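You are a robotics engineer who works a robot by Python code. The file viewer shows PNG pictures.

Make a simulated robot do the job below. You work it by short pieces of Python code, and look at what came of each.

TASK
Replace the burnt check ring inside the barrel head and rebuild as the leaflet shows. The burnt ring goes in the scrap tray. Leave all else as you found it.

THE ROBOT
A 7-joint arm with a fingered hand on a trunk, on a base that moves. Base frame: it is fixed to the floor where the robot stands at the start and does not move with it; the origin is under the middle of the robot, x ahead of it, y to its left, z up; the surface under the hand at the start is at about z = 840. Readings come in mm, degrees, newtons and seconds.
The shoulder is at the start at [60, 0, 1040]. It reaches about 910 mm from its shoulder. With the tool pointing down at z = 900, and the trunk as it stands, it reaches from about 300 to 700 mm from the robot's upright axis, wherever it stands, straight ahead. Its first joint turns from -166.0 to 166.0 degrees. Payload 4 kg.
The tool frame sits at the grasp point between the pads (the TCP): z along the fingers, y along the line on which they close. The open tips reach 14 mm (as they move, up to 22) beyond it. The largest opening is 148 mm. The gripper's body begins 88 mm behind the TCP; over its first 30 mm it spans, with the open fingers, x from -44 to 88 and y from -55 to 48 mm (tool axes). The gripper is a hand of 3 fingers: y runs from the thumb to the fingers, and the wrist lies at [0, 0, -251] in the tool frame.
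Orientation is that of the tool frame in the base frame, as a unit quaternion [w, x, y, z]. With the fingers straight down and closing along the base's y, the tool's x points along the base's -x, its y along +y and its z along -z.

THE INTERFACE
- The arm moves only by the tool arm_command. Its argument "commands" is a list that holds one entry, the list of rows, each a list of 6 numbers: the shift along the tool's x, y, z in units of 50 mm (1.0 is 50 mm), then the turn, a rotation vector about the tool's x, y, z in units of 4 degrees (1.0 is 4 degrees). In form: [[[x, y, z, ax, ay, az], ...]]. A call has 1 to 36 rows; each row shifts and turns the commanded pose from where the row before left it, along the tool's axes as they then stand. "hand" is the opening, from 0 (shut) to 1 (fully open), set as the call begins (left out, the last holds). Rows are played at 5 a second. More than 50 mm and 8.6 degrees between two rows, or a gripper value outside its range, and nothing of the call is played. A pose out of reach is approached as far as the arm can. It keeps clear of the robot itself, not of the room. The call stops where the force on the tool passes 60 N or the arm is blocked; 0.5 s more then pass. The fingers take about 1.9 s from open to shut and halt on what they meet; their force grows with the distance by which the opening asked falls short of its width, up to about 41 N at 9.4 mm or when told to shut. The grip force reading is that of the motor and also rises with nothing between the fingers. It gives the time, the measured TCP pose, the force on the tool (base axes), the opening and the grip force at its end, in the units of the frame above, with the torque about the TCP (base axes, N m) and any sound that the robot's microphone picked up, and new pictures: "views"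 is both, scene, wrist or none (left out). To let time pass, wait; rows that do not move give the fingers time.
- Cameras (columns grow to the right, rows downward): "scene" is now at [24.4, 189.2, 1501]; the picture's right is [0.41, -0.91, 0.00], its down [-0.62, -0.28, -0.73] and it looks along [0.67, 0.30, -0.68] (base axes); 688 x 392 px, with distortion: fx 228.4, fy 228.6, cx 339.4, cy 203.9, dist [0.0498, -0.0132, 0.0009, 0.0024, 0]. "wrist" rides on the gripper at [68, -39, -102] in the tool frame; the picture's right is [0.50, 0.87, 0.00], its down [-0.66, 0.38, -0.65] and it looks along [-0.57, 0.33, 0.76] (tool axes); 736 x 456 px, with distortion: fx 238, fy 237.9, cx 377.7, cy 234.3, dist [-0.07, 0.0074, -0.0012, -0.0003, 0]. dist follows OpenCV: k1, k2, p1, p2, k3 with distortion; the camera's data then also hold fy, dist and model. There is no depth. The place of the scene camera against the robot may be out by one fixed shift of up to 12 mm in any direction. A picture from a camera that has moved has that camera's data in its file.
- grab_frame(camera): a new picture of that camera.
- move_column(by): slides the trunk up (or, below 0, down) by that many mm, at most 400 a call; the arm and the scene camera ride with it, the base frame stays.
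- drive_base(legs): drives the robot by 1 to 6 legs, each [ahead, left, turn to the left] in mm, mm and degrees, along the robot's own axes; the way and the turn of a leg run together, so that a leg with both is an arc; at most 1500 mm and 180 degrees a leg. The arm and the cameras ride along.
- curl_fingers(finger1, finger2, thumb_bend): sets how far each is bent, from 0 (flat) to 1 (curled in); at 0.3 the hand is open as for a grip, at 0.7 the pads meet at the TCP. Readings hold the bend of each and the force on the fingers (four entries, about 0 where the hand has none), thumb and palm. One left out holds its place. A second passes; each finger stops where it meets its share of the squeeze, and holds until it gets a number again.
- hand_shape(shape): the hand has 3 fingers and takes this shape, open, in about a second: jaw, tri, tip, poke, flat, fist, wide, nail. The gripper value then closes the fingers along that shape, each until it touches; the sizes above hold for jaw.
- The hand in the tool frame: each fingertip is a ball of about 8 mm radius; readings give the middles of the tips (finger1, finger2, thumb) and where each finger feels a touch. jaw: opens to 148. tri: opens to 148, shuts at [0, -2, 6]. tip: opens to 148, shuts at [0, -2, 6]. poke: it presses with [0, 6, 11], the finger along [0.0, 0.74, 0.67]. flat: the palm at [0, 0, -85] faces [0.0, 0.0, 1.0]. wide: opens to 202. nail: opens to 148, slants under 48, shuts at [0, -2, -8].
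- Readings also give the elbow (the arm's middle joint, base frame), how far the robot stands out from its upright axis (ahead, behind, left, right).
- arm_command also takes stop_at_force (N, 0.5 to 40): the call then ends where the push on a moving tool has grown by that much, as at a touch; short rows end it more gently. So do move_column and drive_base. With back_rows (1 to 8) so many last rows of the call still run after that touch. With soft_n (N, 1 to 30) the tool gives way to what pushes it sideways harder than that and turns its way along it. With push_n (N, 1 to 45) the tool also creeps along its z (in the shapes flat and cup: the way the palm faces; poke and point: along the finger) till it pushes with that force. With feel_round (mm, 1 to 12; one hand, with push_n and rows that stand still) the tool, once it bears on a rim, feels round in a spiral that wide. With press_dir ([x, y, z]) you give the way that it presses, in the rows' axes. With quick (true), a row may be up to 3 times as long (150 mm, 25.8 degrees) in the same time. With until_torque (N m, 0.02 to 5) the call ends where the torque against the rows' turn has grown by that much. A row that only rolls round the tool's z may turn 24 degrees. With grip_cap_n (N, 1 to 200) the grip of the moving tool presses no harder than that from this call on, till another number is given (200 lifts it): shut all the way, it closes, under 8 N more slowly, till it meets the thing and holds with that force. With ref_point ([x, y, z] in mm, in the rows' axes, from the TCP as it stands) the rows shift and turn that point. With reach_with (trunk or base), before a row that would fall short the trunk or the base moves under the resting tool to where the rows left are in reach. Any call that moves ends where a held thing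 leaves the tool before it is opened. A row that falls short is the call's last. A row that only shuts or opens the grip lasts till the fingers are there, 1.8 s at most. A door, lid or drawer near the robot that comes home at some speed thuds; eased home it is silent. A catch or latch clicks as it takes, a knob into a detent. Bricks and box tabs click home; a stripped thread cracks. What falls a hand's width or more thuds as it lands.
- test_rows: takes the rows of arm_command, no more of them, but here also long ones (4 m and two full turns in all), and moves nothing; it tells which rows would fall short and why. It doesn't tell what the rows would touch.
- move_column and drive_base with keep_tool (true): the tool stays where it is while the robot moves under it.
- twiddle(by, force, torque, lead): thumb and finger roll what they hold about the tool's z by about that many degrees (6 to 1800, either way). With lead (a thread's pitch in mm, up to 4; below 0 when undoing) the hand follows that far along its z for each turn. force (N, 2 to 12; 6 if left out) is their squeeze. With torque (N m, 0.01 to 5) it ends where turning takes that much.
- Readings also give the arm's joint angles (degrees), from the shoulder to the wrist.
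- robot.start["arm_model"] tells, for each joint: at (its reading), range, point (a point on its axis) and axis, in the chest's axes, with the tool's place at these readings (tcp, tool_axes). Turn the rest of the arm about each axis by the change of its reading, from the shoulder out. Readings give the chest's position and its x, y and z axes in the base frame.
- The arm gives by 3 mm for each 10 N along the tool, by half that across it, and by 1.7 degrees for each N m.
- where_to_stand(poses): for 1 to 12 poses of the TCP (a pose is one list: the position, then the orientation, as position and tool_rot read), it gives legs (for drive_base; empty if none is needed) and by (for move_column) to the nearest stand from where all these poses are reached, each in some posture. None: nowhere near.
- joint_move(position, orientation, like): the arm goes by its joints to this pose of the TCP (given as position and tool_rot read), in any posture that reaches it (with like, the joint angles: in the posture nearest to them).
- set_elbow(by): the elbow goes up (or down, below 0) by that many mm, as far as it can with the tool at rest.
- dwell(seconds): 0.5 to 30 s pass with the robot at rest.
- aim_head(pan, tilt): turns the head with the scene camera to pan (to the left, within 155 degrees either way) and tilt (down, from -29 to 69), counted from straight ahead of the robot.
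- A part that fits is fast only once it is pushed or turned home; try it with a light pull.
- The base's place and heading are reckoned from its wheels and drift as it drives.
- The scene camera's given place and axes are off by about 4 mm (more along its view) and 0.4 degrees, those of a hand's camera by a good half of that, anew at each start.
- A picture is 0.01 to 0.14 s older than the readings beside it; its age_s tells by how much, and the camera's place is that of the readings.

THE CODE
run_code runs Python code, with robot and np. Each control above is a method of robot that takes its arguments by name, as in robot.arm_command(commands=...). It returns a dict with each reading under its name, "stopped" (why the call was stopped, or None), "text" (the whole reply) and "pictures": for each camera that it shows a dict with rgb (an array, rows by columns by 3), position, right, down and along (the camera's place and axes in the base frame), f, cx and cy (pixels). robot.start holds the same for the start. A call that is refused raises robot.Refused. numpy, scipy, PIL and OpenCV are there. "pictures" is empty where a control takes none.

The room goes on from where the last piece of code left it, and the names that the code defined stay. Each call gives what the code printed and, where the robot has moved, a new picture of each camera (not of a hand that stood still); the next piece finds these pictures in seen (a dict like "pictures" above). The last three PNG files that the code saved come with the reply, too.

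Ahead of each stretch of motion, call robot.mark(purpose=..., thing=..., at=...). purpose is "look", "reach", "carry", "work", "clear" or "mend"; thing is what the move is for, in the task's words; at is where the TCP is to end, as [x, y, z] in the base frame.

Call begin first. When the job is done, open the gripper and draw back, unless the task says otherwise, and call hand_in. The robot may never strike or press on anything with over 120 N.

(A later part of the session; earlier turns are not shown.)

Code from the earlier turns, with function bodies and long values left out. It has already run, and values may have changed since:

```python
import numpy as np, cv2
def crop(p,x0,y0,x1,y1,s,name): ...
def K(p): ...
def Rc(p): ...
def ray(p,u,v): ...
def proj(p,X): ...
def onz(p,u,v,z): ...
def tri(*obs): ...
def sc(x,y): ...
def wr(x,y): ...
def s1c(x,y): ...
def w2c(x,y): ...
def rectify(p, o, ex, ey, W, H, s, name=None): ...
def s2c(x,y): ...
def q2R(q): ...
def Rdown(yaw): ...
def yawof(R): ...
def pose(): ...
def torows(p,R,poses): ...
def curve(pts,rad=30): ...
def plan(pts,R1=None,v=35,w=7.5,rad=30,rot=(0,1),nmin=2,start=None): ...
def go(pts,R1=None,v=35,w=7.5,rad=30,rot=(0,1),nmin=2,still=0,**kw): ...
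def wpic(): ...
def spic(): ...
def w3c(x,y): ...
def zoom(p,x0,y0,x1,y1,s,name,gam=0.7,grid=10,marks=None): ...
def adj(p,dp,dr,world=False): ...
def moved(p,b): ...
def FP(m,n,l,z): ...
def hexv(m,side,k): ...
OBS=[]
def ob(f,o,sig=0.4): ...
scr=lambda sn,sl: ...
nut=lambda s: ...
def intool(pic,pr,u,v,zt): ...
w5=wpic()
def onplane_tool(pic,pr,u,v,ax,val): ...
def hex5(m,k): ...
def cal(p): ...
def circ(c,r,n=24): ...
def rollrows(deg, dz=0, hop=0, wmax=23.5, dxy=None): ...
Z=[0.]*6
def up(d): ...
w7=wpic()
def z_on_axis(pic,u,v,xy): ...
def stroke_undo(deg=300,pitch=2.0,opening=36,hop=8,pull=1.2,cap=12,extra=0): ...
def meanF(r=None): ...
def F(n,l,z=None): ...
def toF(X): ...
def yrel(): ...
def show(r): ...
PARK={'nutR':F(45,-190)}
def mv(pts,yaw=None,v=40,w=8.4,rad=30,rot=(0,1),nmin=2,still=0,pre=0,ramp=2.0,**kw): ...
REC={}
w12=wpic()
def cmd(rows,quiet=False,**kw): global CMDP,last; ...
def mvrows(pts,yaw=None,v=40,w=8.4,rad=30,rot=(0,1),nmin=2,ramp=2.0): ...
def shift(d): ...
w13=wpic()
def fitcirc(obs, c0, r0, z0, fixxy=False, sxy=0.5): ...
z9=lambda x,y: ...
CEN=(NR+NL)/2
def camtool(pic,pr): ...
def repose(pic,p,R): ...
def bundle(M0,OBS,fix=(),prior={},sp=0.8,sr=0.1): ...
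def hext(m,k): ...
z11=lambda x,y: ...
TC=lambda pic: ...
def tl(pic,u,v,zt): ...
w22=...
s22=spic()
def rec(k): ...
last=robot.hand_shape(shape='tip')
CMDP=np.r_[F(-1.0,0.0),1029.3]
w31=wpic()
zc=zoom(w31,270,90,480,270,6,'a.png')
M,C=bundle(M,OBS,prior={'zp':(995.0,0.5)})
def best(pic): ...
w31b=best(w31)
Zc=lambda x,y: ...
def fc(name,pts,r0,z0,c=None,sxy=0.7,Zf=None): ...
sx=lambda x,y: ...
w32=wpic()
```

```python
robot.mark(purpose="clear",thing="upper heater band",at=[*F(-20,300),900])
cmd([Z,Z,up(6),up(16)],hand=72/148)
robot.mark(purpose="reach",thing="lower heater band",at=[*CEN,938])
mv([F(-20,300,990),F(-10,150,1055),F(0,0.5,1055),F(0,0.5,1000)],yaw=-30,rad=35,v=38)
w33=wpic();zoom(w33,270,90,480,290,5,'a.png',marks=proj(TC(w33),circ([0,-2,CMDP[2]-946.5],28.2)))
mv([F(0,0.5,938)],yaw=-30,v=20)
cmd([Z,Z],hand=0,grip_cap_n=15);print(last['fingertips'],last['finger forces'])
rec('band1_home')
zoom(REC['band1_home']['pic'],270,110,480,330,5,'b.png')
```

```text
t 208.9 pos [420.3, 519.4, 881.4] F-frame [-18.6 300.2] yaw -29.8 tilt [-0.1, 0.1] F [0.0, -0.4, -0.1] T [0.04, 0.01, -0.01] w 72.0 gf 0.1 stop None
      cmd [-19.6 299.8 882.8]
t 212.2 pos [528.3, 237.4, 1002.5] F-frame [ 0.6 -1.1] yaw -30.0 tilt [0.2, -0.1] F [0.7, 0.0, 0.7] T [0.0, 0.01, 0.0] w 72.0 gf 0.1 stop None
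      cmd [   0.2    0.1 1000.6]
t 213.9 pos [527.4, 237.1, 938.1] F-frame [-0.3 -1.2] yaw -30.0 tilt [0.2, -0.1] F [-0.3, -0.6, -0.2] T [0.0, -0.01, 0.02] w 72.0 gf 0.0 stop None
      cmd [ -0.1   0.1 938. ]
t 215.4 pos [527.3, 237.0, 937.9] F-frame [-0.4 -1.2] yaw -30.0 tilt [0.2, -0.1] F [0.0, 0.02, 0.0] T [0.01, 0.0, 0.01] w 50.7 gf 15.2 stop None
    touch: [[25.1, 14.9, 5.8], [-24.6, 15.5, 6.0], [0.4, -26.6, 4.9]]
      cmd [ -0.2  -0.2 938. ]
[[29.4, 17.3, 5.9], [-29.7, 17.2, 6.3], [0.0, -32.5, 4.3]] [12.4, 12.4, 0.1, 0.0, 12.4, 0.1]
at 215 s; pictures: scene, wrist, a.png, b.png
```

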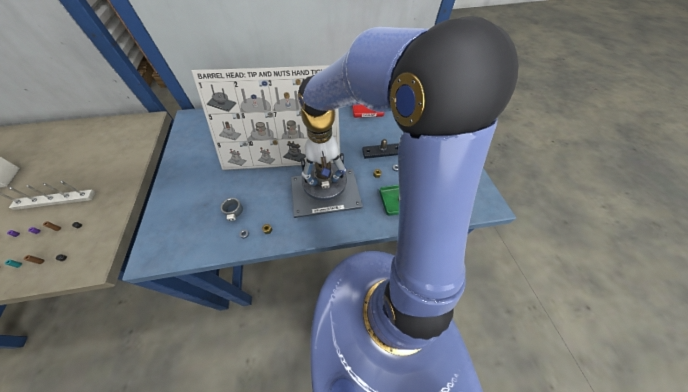

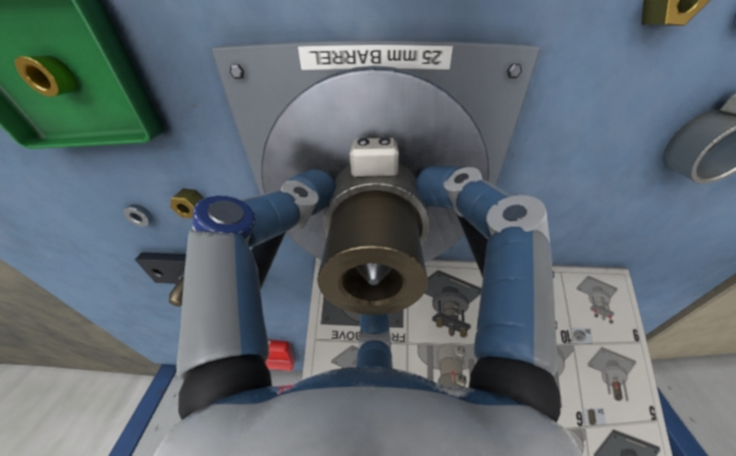

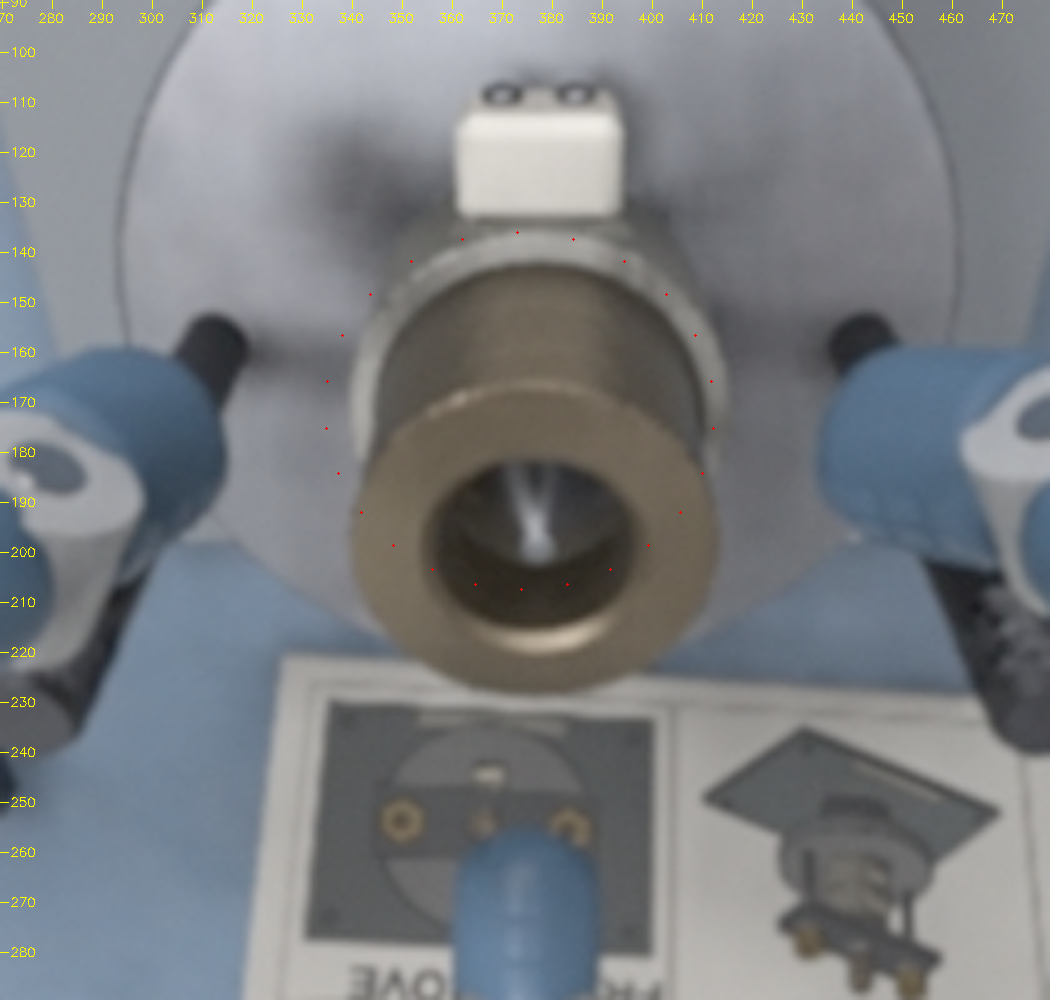

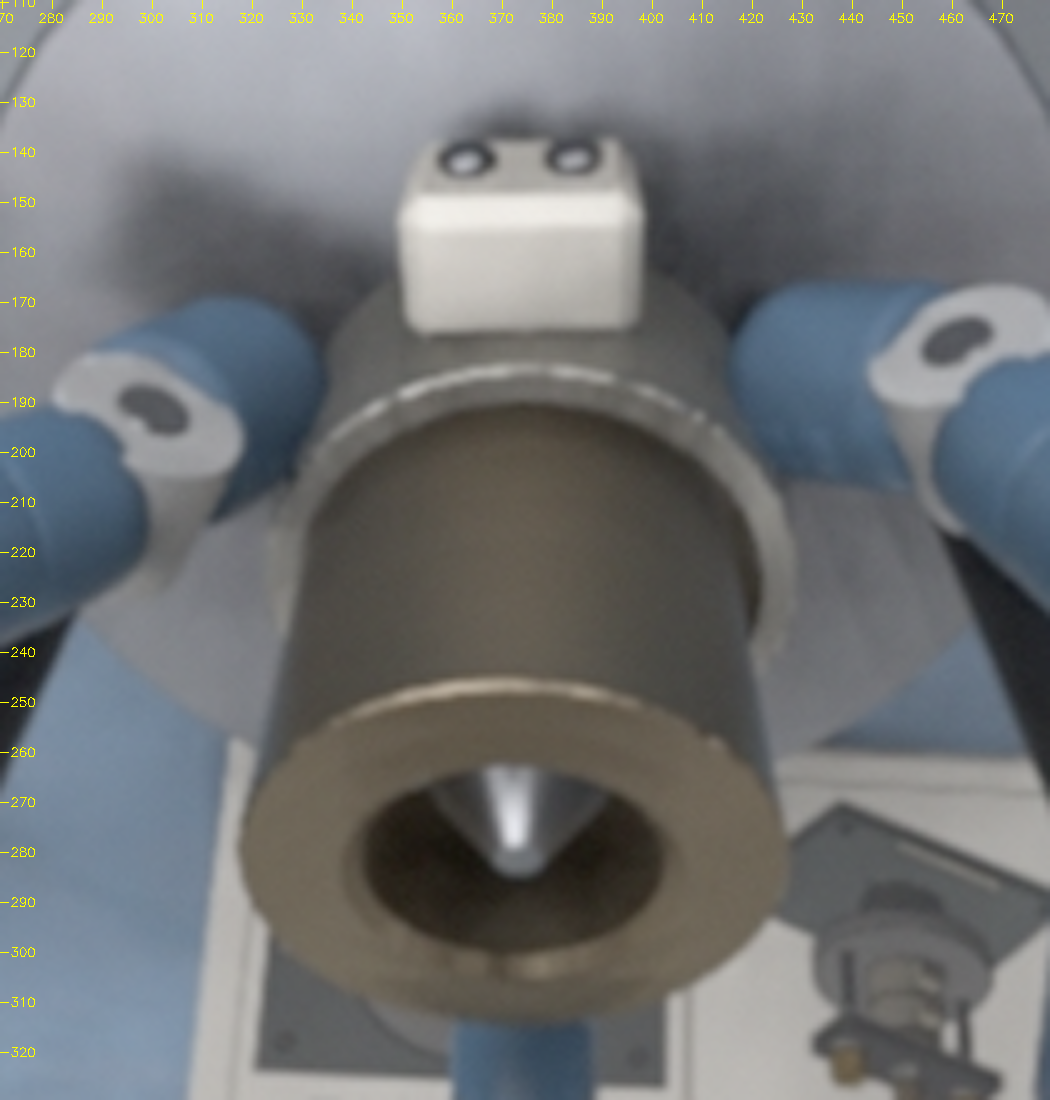

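```python
PARK['band1']=F(-20,200)
robot.mark(purpose="carry",thing="lower heater band",at=[*PARK['band1'],862])
cmd([up(2),up(4)]+[up(5)]*14,stop_at_force=10)
if not last['stopped']:
    w34=wpic();print(meanF())
    if meanF()[2]>-3.5:
        mv([F(0,0,1062),F(-10,130,1062),F(-20,200,1000),F(-20,200,870)],yaw=-30,rad=35,v=36)
        cmd([up(-2.5)]*7,stop_at_force=3)
        rec('band1_park')
zoom(spic(),285,135,375,225,12,'b.png')
```

```text
t 219.1 pos [525.6, 238.3, 1016.0] F-frame [-1.7  0.5] yaw -30.0 tilt [0.2, -0.0] F [0.0, 0.0, -1.2] T [-0.03, -0.01, 0.03] w 50.7 gf 14.5 stop None
    touch: [[24.6, 15.3, 5.3], [-23.7, 16.1, 5.8], [-1.0, -27.0, 5.5]]
      cmd [  -0.7    0.1 1014.5]
[ 0.   0.  -1.2]
t 222.0 pos [447.7, 424.7, 871.4] F-frame [-20.6 201.7] yaw -30.0 tilt [-0.4, -0.3] F [0.3, 0.3, -1.1] T [-0.01, 0.0, -0.04] w 50.7 gf 14.8 stop None
    touch: [[24.2, 14.9, 4.6], [-24.2, 16.1, 5.9], [-0.9, -26.1, 4.2]]
      cmd [-20.2 200.4 870.4]
t 223.6 pos [448.2, 423.6, 862.1] F-frame [-20.5 200.5] yaw -30.0 tilt [-0.3, -0.2] F [-0.8, -0.3, -0.1] T [-0.01, -0.07, -0.01] w 51.0 gf 14.7 stop stopped in row 5: the force on the tool changed by as much as was asked; the commanded pose now lies on the row's line, as far along as the tool got
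    touch: [[24.5, 14.9, 4.3], [-23.5, 15.9, 5.7], [-0.5, -25.6, 5.8]]
    stopped in row 5: the force on the tool changed by as much as was asked; the commanded pose now lies on the row's line, as far along as the tool got
      cmd [-20.2 200.4 862.1]
at 224 s; pictures: scene, wrist, b.png
```

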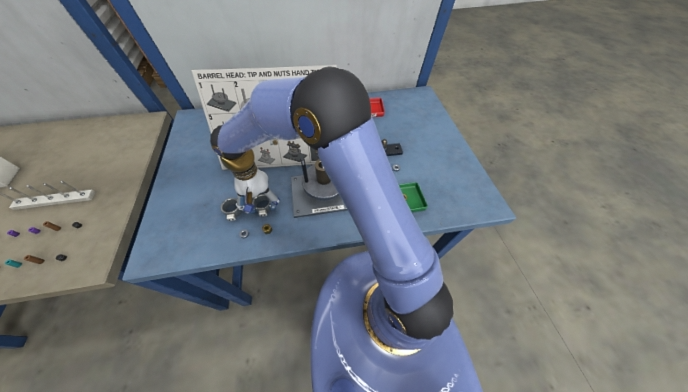

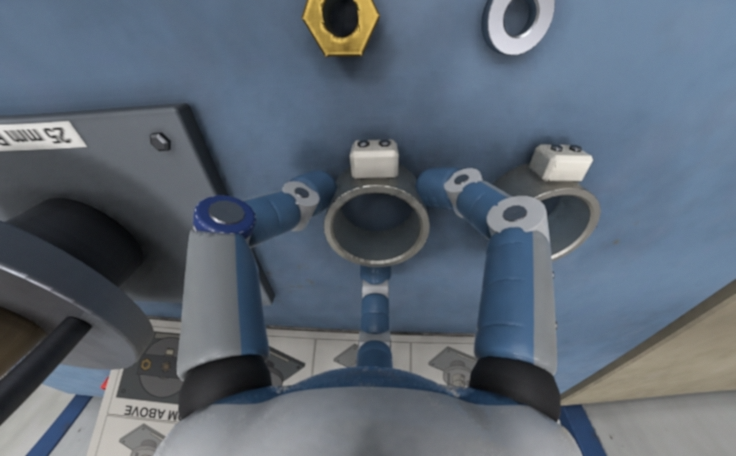

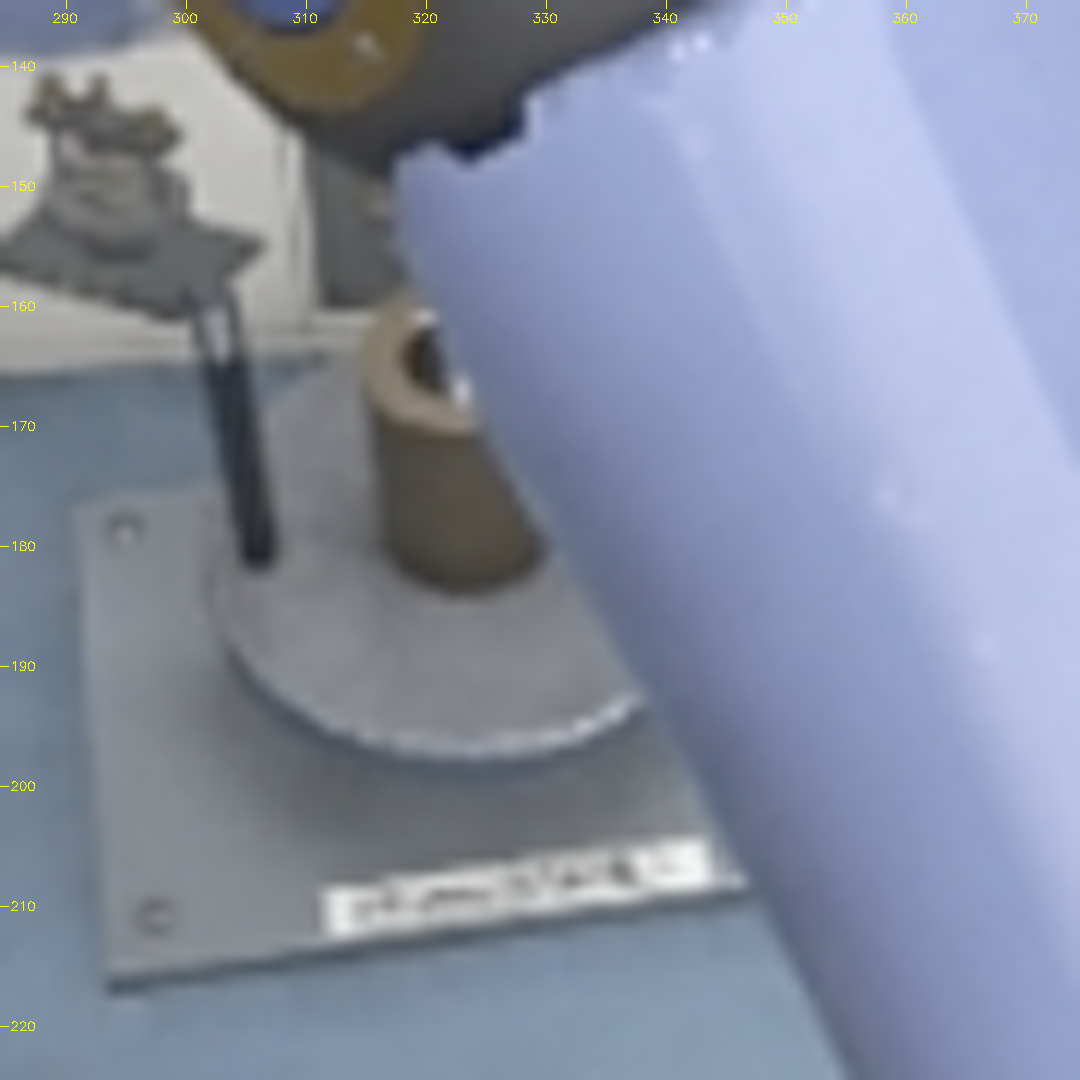

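```python
pb=cal(best(REC['band1_park']['pic']))
print('leaflet foot',[toF(onz(pb,u,v,840)) for u,v in [(300,328),(420,333),(470,335)]])
robot.mark(purpose="clear",thing="lower heater band",at=[*F(-20,200),900])
cmd([Z,Z,up(6),up(16)],hand=68/148)
robot.mark(purpose="reach",thing="barrel",at=[*CEN,974])
mv([F(-20,200,1000),F(-10,110,1055),F(0,0.8,1055),F(0,0.8,974)],yaw=-30,rad=30,v=34,ramp=2.5)
cmd([Z,Z,Z],hand=0,grip_cap_n=25);print(last['fingertips'],last['finger forces'])
rec('barrel_home')
zoom(REC['barrel_home']['pic'],270,110,480,330,5,'b.png')
```

```text
leaflet foot [array([142.6, 116.9, 840. ]), array([152.6, 248.9, 840. ]), array([159.4, 307.4, 840. ])]
t 225.7 pos [445.5, 423.8, 882.9] F-frame [-23.  201.4] yaw -30.0 tilt [-0.3, -0.2] F [-0.3, 0.4, -0.4] T [0.03, 0.01, 0.0] w 67.9 gf 0.0 stop None
      cmd [-20.8 200.7 883.8]
t 229.2 pos [526.2, 239.9, 974.1] F-frame [-0.6  1.9] yaw -30.3 tilt [0.1, 0.1] F [-0.1, -1.0, 0.0] T [-0.03, 0.0, -0.01] w 68.0 gf 0.1 stop None
      cmd [ -0.2   1.1 974. ]
t 231.1 pos [526.7, 239.3, 972.3] F-frame [-0.3  1.1] yaw -30.3 tilt [0.2, 0.1] F [-0.01, 0.2, -0.05] T [-0.01, -0.05, -0.02] w 44.0 gf 25.0 stop None
    touch: [[18.1, 8.8, 5.0], [-19.2, 10.7, 5.0], [-0.4, -25.9, 4.8]]
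      cmd [ -0.2   1.1 973.6]
[[21.0, 13.1, 4.7], [-21.6, 14.7, 5.0], [1.1, -29.8, 4.1]] [19.9, 22.0, 0.1, 0.1, 21.3, 0.0]
at 231 s; pictures: scene, wrist, b.png
```

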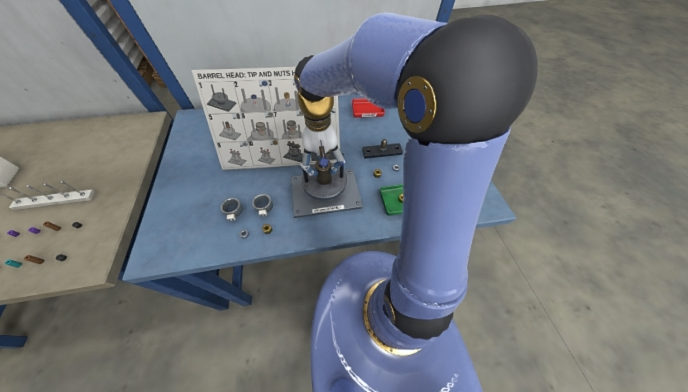

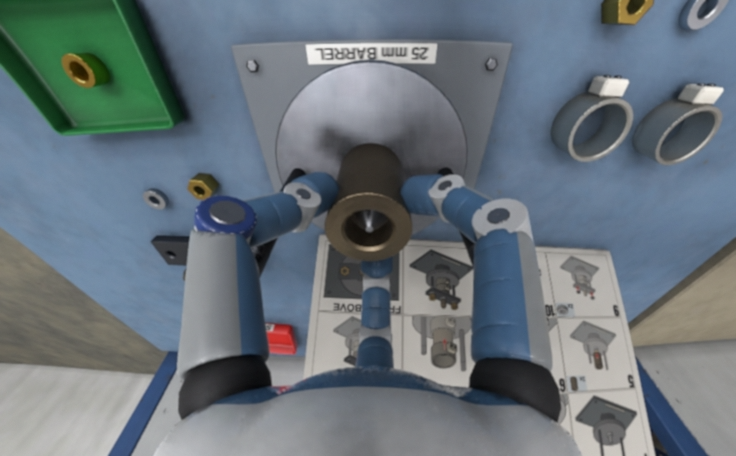

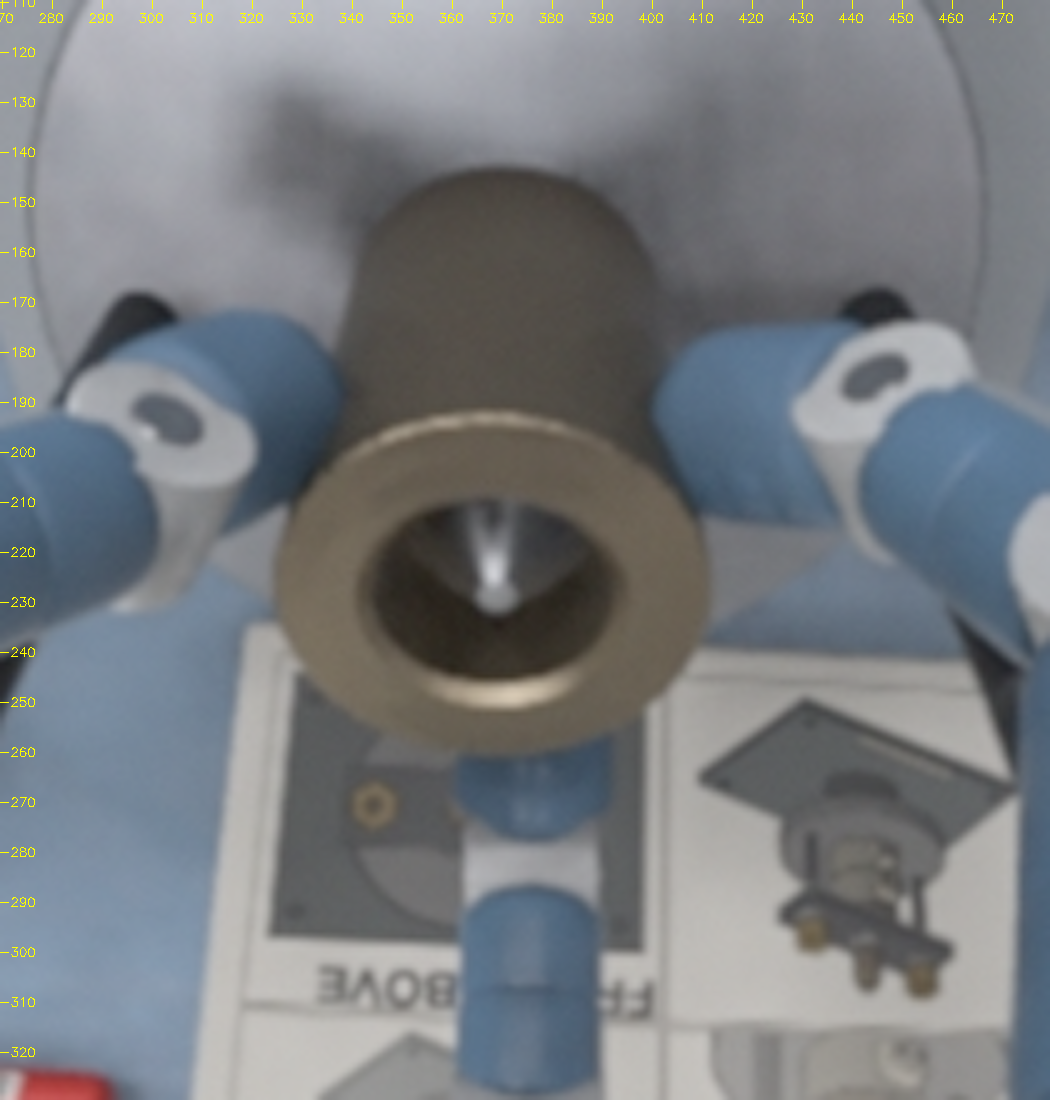

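```python
PARK['barrel']=F(65,245)
robot.mark(purpose="carry",thing="barrel",at=[*PARK['barrel'],897])
cmd([up(2),up(4)]+[up(5)]*14,stop_at_force=18);print(last['fingertips'])
w35=wpic();zoom(w35,270,90,480,290,5,'a.png');zoom(spic(),285,115,375,205,12,'b.png')
```

```text
t 235.0 pos [527.1, 238.1, 1050.1] F-frame [-0.3 -0.1] yaw -30.3 tilt [0.1, 0.1] F [-1.0, -0.1, -6.1] T [0.02, 0.01, -0.01] w 43.9 gf 25.2 stop None
    touch: [[16.3, 9.4, 5.1], [-20.2, 10.5, 4.8], [-0.7, -26.1, 4.0]]
      cmd [  -0.5    1.1 1049.6]
[[21.0, 13.1, 4.7], [-22.7, 13.9, 4.6], [1.1, -29.8, 4.1]]
at 235 s; pictures: scene, wrist, a.png, b.png
```

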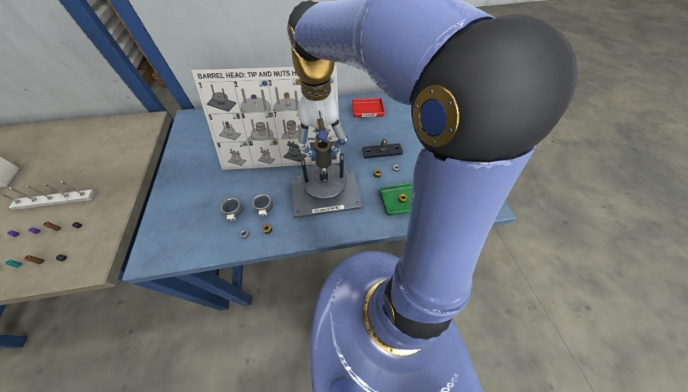

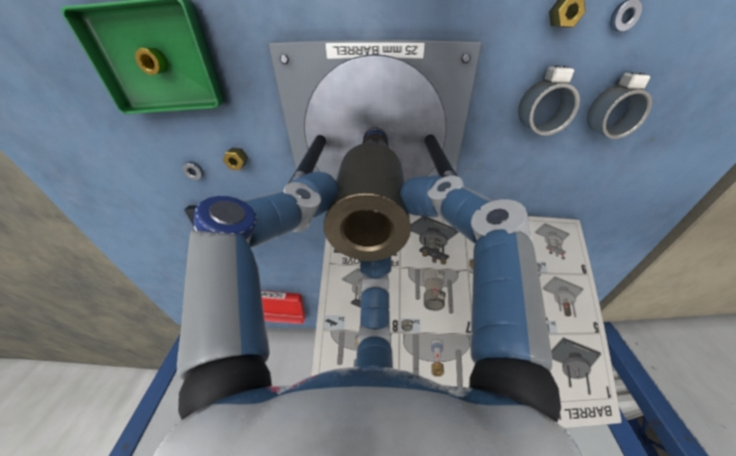

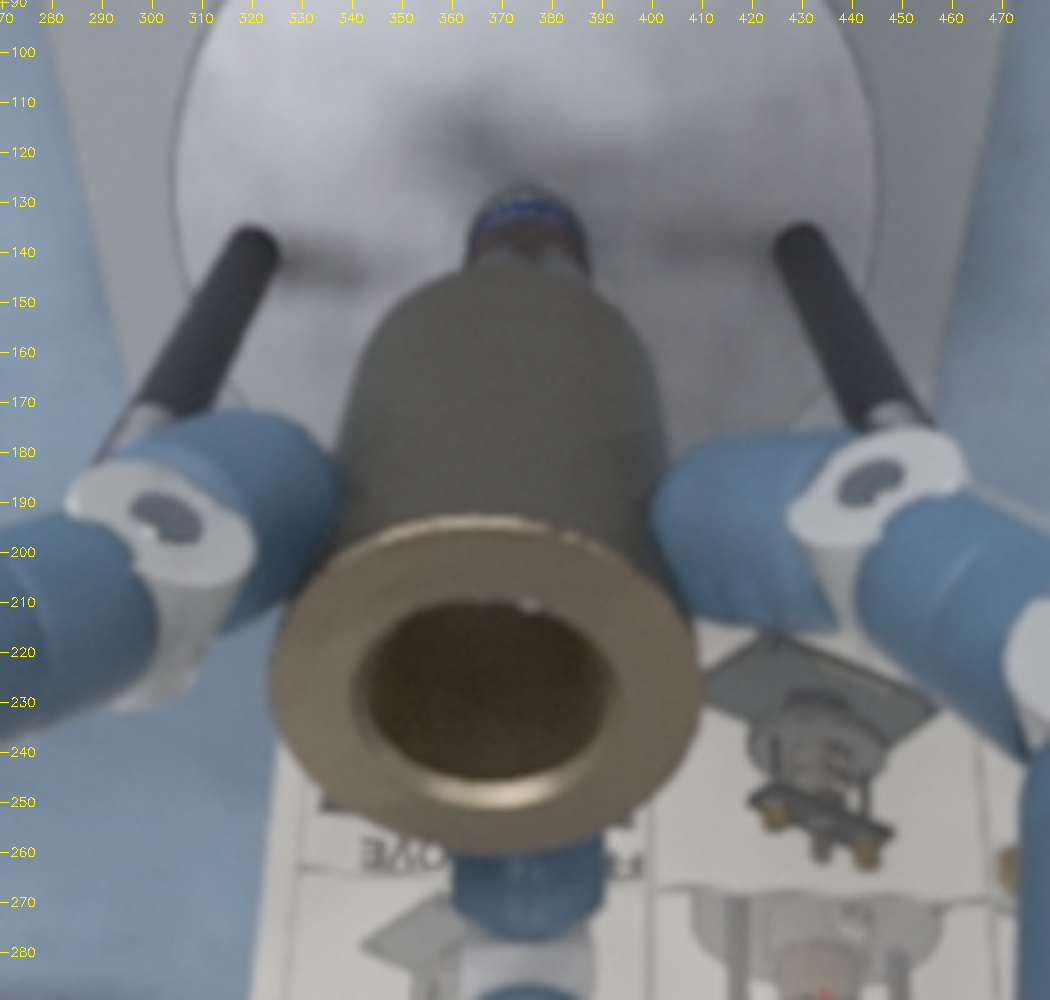

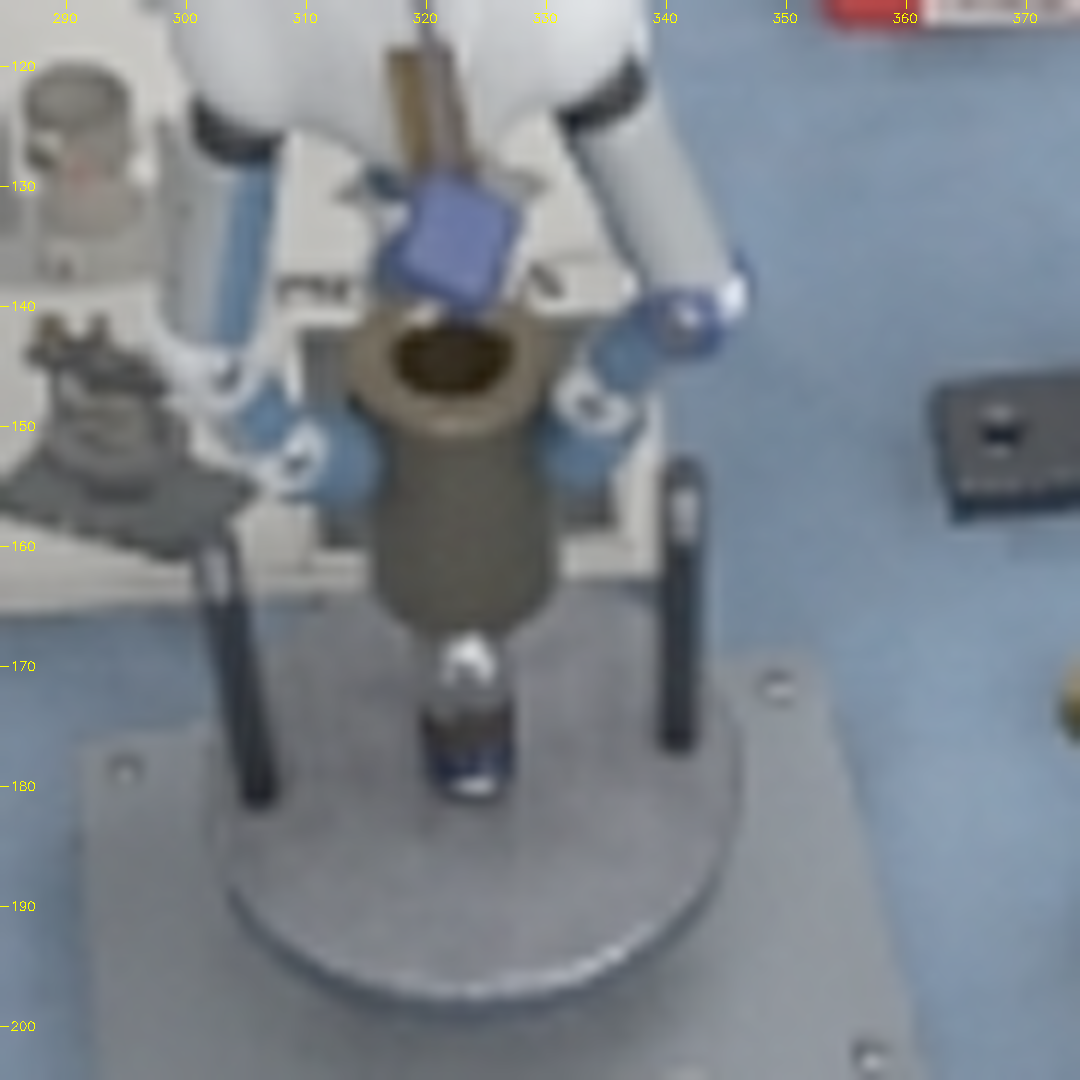

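```python
mv([F(0,1,1098),F(35,140,1098),F(65,245,1030),F(65,245,906)],yaw=-30,rad=35,v=30,ramp=3)
cmd([up(-2.5)]*7,stop_at_force=7)
if meanF()[2]<-2.5: cmd([up(-1.2),Z])
rec('barrel_park')
```

```text
t 239.1 pos [517.2, 490.5, 905.2] F-frame [ 65.3 243.8] yaw -30.3 tilt [0.1, 0.1] F [0.1, -0.7, -5.6] T [0.0, 0.01, 0.0] w 43.3 gf 25.6 stop None
    touch: [[16.9, 8.6, 4.7], [-19.7, 9.7, 5.3], [-1.5, -26.0, 4.4]]
      cmd [ 65. 245. 906.]
t 240.8 pos [515.5, 489.7, 897.1] F-frame [ 63.4 243.6] yaw -30.3 tilt [0.2, 0.1] F [0.3, 0.2, -3.9] T [-0.05, 0.0, 0.0] w 43.3 gf 24.7 stop stopped in row 6: the force on the tool changed by as much as was asked; the commanded pose now lies on the row's line, as far along as the tool got
    touch: [[17.1, 8.6, 4.9], [-20.5, 10.2, 5.1], [-1.4, -26.8, 5.3]]
    stopped in row 6: the force on the tool changed by as much as was asked; the commanded pose now lies on the row's line, as far along as the tool got
      cmd [ 65.  245.  897.1]
t 241.6 pos [516.5, 490.2, 897.5] F-frame [ 64.5 243.7] yaw -30.2 tilt [0.2, 0.1] F [-0.2, 1.8, 0.2] T [-0.05, -0.05, -0.04] w 43.8 gf 25.0 stop None
    touch: [[16.8, 8.7, 4.4], [-20.4, 8.4, 5.4], [0.2, -27.4, 5.6]]
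      cmd [ 65.  245.  895.9]
at 242 s; pictures: scene, wrist
```

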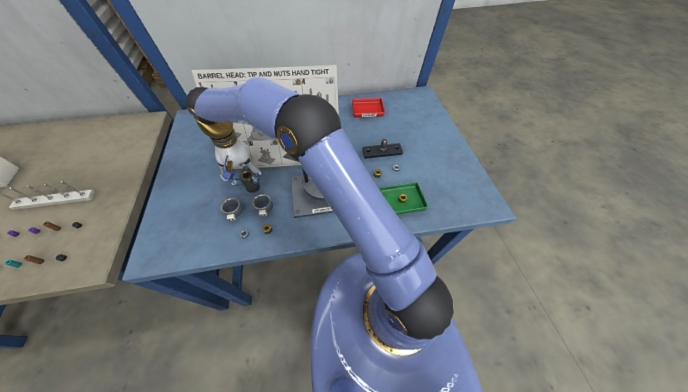

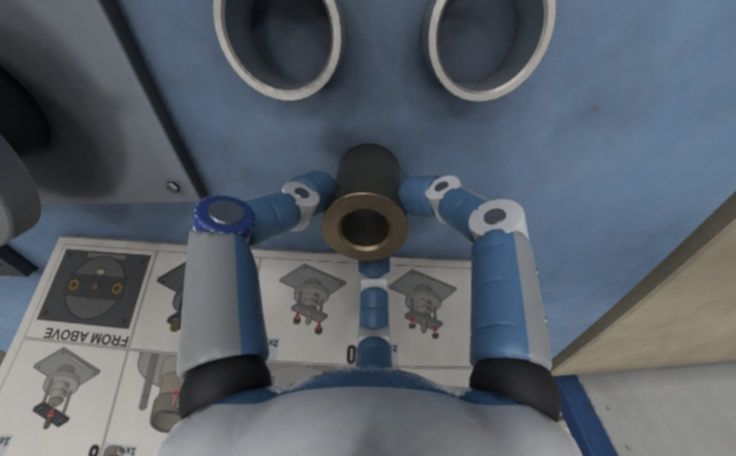

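```python
robot.mark(purpose="clear",thing="barrel",at=[*F(65,245),960])
cmd([Z,Z,up(6),up(18),up(26),up(20)],hand=62/148)
robot.mark(purpose="reach",thing="tip",at=[*CEN,1000])
last=robot.hand_shape(shape='jaw');show(last)
mv([F(55,235,1040),F(25,120,1070),F(0,0,1065),F(0,0,1005)],yaw=-30,rad=30,v=30,ramp=2.5,hand=30/148,still=2)
print(last['fingertips'],last['bend'])
w36=wpic();w36b=best(w36);c36=CMDP.copy()
zc=zoom(w36,310,110,440,260,8,'a.png');zd=zoom(w36,170,130,400,420,4,'b.png');zoom(spic(),285,115,375,205,12,'c.png')
```

```text
t 244.5 pos [515.4, 488.7, 967.1] F-frame [ 63.1 242.6] yaw -30.2 tilt [0.1, 0.2] F [0.8, -0.4, -0.9] T [-0.04, 0.04, 0.02] w 62.7 gf 0.1 stop None
      cmd [ 64.3 244.4 966.2]
t 245.4 pos [515.1, 488.8, 967.2] F-frame [ 62.8 242.8] yaw -30.2 tilt [0.1, 0.1] F [-0.3, 0.3, 0.4] T [-0.02, 0.0, 0.0] w 140.0 gf 0.2 stop None
t 249.0 pos [529.9, 237.8, 1003.6] F-frame [ 2.3 -1.2] yaw -29.7 tilt [-0.4, -0.3] F [0.01, 0.07, -0.42] T [0.0, 0.03, -0.01] w 29.2 gf 0.1 stop None
      cmd [   0.6   -0.3 1004.6]
[[19.5, 11.5, 5.8], [-19.4, 11.2, 6.0], [-0.2, -23.6, 6.0]] [0.62, 0.62, 0.62]
at 249 s; pictures: scene, wrist, a.png, b.png, c.png
```

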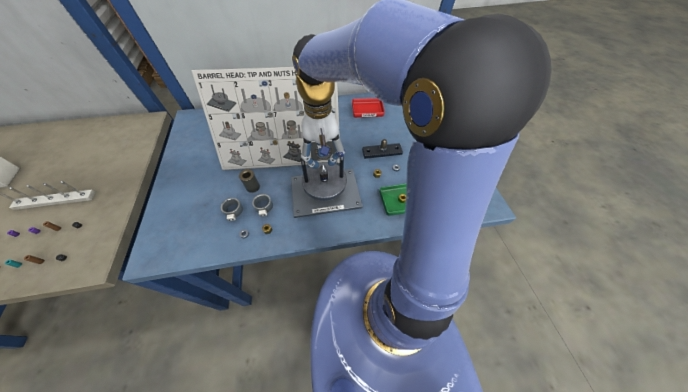

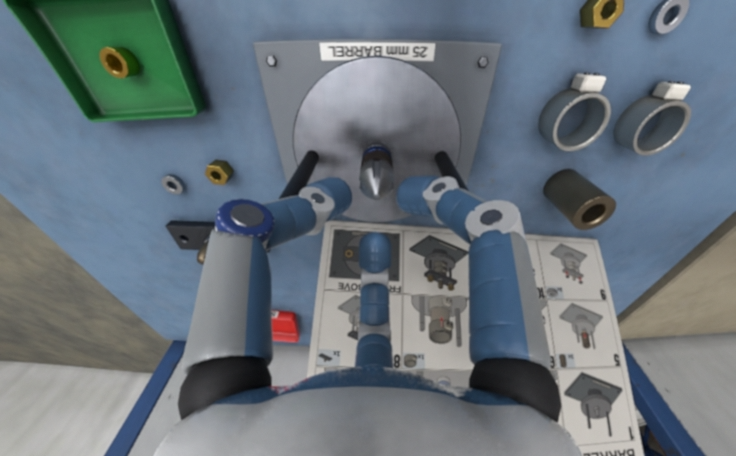

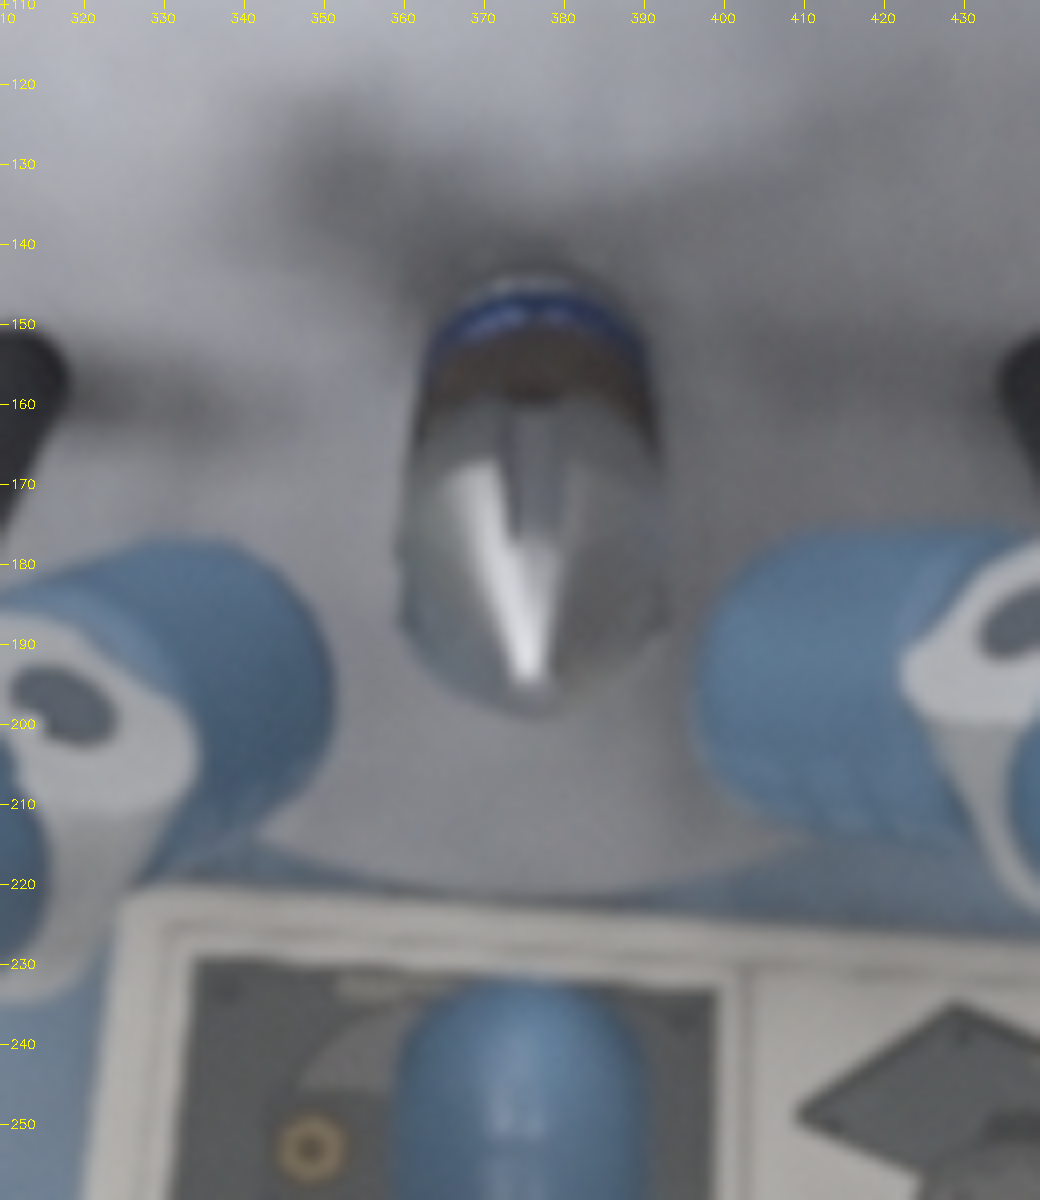

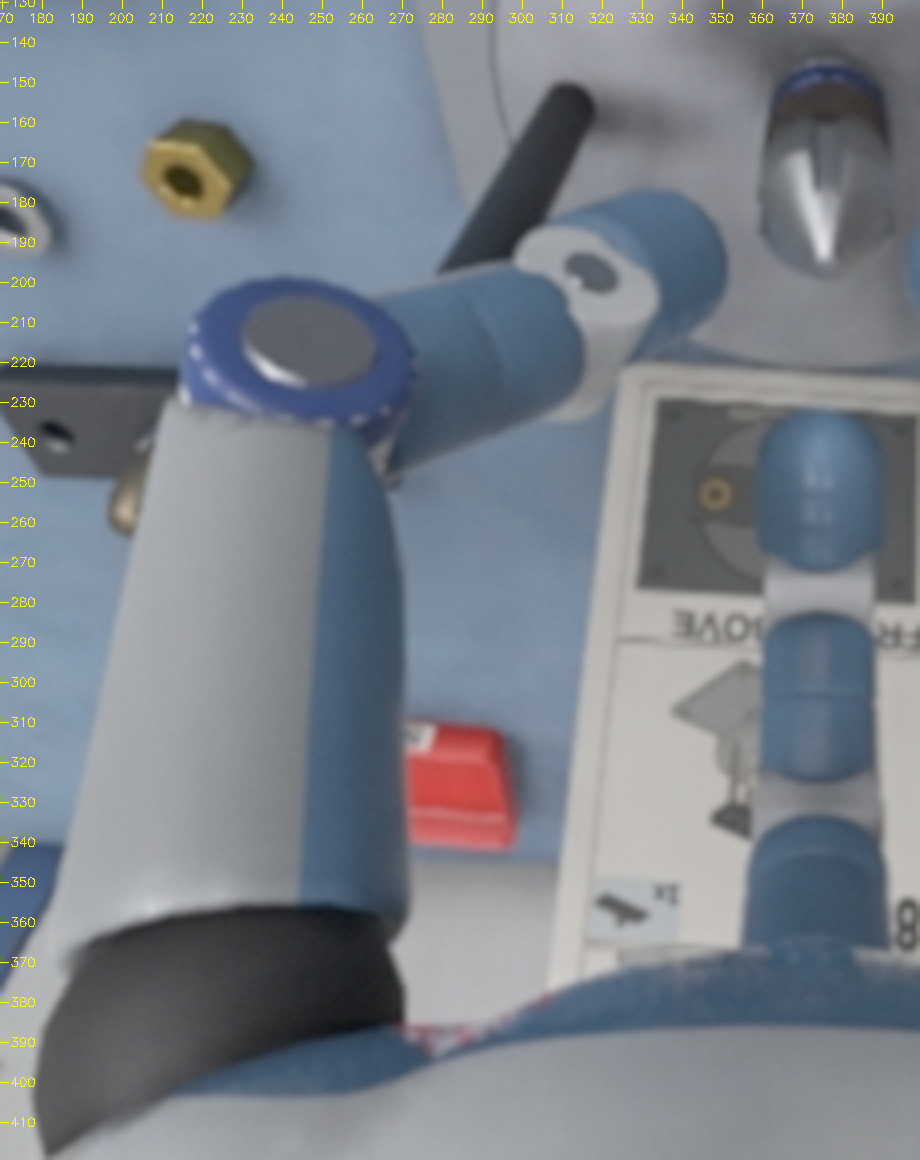

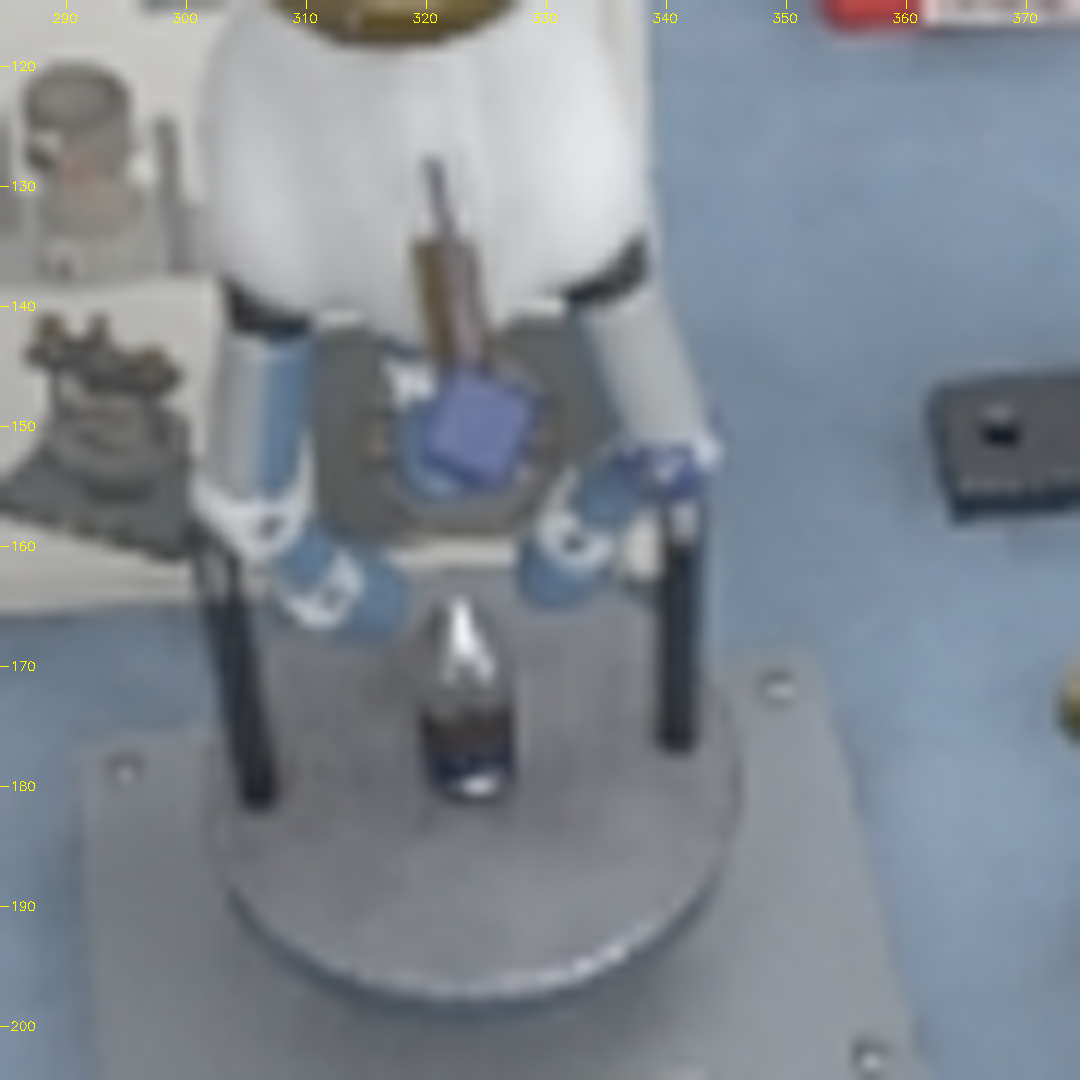

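```python
for nm,v in [('foot',143.3),('blue bot',146),('blue top',151),('ring top',158.7),('cone base',167)]:
    print(nm,z_on_axis(w36b,376.5,v,F(-12.3,0)))
print('apex',z_on_axis(w36b,376,196.5,CEN))
T=TC(w36)
for v in (158,170,180): 
    z=z_on_axis(w36b,376.5,v,CEN)[0];print(v,z)
print('width at ring',np.linalg.norm(onz(cal(w36b),361.7,165,935)-onz(cal(w36b),391.3,165,935)),'tip',np.linalg.norm(onz(cal(w36b),358.8,178,957)-onz(cal(w36b),393.5,178,957)))
def onpl(u,v,val):
    o,d=ray(T,u,v);return o+d*(val-o[0])/d[0]
for nm,u,v,val in [('DIP cap',317.5,197.7,8.5),('PIP cap',247,215,10),('PIP outer',215.5,221,9),('PIP inner',274,222,9),('DIP outer',299,193,8),('DIP inner',334,203,8),('prox outer',210,232,0),('prox outer2',186,345,0),('mid outer',265,204,0),('mid outer2',296,196,0),('tip',352,197,0),('tip bottom',333,177,0)]:
    print(nm,onpl(u,v,val))
print(robot.start['text'])
```

```text
foot (np.float64(916.9), 0.2)
blue bot (np.float64(923.0), 0.2)
blue top (np.float64(933.5), 0.1)
ring top (np.float64(948.0), 0.1)
cone base (np.float64(961.7), 0.0)
apex (np.float64(978.6), 0.1)
158 917.2
170 940.1
180 956.3
width at ring 22.946177642649513 tip 24.386677931970397
DIP cap [  8.5 -34.4 -13.8]
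PIP cap [ 10.  -54.1 -41.9]
PIP outer [  9.  -60.9 -48.4]
PIP inner [  9.  -45.7 -39.2]
DIP outer [  8.  -42.4 -15.6]
DIP inner [  8.  -26.6 -11.5]
prox outer [  0.  -63.2 -45.7]
prox outer2 [  0.  -51.8 -81.1]
mid outer [  0.  -53.1 -21.6]
mid outer2 [  0.  -43.3  -7.6]
tip [  0.  -15.6  13.5]
tip bottom [  0.  -29.3  25. ]
time_s: 0.0
position: [430.8, -7.0, 1139.4]
tool_rot: [-0.001, 0.0, 1.0, 0.0]
wrist_force: [-0.2, 0.1, -0.6]
torque: [0.01, 0.02, -0.01]
width: 147.9
gripper_force: 0.0
shape: jaw
bend: [0.3, 0.3, 0.3]
finger forces: [0.1, 0.0, 0.0, 0.1, 0.1, 0.1]
fingertips: [[71.0, 41.3, 6.3], [-71.0, 40.2, 6.6], [0.5, -81.9, 6.4]]
joint angles: [0.7, 1.7, -0.3, 92.0, 0.0, 86.2, -91.1]
elbow: [104.5, -0.7, 1373.6]
trunk travel left (down, up): [-475.0, 115.0]
robot x, y, heading: [0.4, 3.6, -0.0]
stands out: [514.0, 285.0, 340.0, 261.0]
chest position: [0.1, -0.8, 1040.1]
chest axes: [[1.0, 0.0, 0.0], [0.0, 1.0, -0.0001], [0.0, 0.0001, 1.0]]
head pan, tilt: [24.3, 42.9]
at 249 s; pictures: none, as the robot has not moved
```

```python
D={23.6:((317.5,197.7),(247,215)),19.0:((323.5,200.3),(250,216)),18.0:((327.0,202.0),(254.5,217)),16.5:((329.3,203),(260,219))}
rows_=[]
for r_,(a,b) in D.items():
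    A_=onpl(*a,8.5);B_=onpl(*b,10);print(r_,A_,B_);rows_.append([r_,-A_[1],-A_[2],-B_[1],-B_[2]])
rows_=np.array(rows_)
def finger(r):
    v=[np.polyval(np.polyfit(rows_[:,0],rows_[:,j],1),r) for j in range(1,5)]
    return np.array([[r,-5.5],[v[0],v[1]],[v[2],v[3]],[43,83]])
def segd(P,a,b):
    t=np.clip((P-a)@(b-a)/((b-a)@(b-a)),0,1);return np.linalg.norm(P-a-t*(b-a))
for zc_ in (969,971,973,975,977):
    rc=12-(zc_-962)*0.56;r_=rc+6.5*np.cos(np.radians(29));tcp=zc_+3.2+5.5
    f=finger(r_);corner=np.array([48.5,1009-tcp])
    print(zc_,'r_c %.1f tip r %.1f TCP %.1f'%(rc,r_,tcp),'clear %.1f'%(min(segd(corner,f[i],f[i+1]) for i in range(3))-8.5),f.ravel())
zoom(w13,0,0,200,260,5,'a.png');zoom(w7,0,180,180,380,6,'b.png')
```

```text
23.6 [  8.5 -34.4 -13.8] [ 10.  -54.1 -41.9]
19.0 [  8.5 -31.6 -13.7] [ 10.  -53.2 -41.8]
18.0 [  8.5 -29.8 -13.8] [ 10.  -51.8 -41.5]
16.5 [  8.5 -28.7 -13.8] [ 10.  -50.  -41.4]
969 r_c 8.1 tip r 13.8 TCP 977.7 clear -2.9 [13.8 -5.5 26.8 13.8 49.4 41.3 43.  83. ]
971 r_c 7.0 tip r 12.6 TCP 979.7 clear -1.1 [12.6 -5.5 25.9 13.8 48.8 41.2 43.  83. ]
973 r_c 5.8 tip r 11.5 TCP 981.7 clear 0.6 [11.5 -5.5 25.  13.8 48.2 41.1 43.  83. ]
975 r_c 4.7 tip r 10.4 TCP 983.7 clear 2.4 [10.4 -5.5 24.1 13.8 47.7 41.  43.  83. ]
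977 r_c 3.6 tip r 9.3 TCP 985.7 clear 4.2 [ 9.3 -5.5 23.2 13.8 47.1 40.9 43.  83. ]
at 249 s; pictures: a.png, b.png
```

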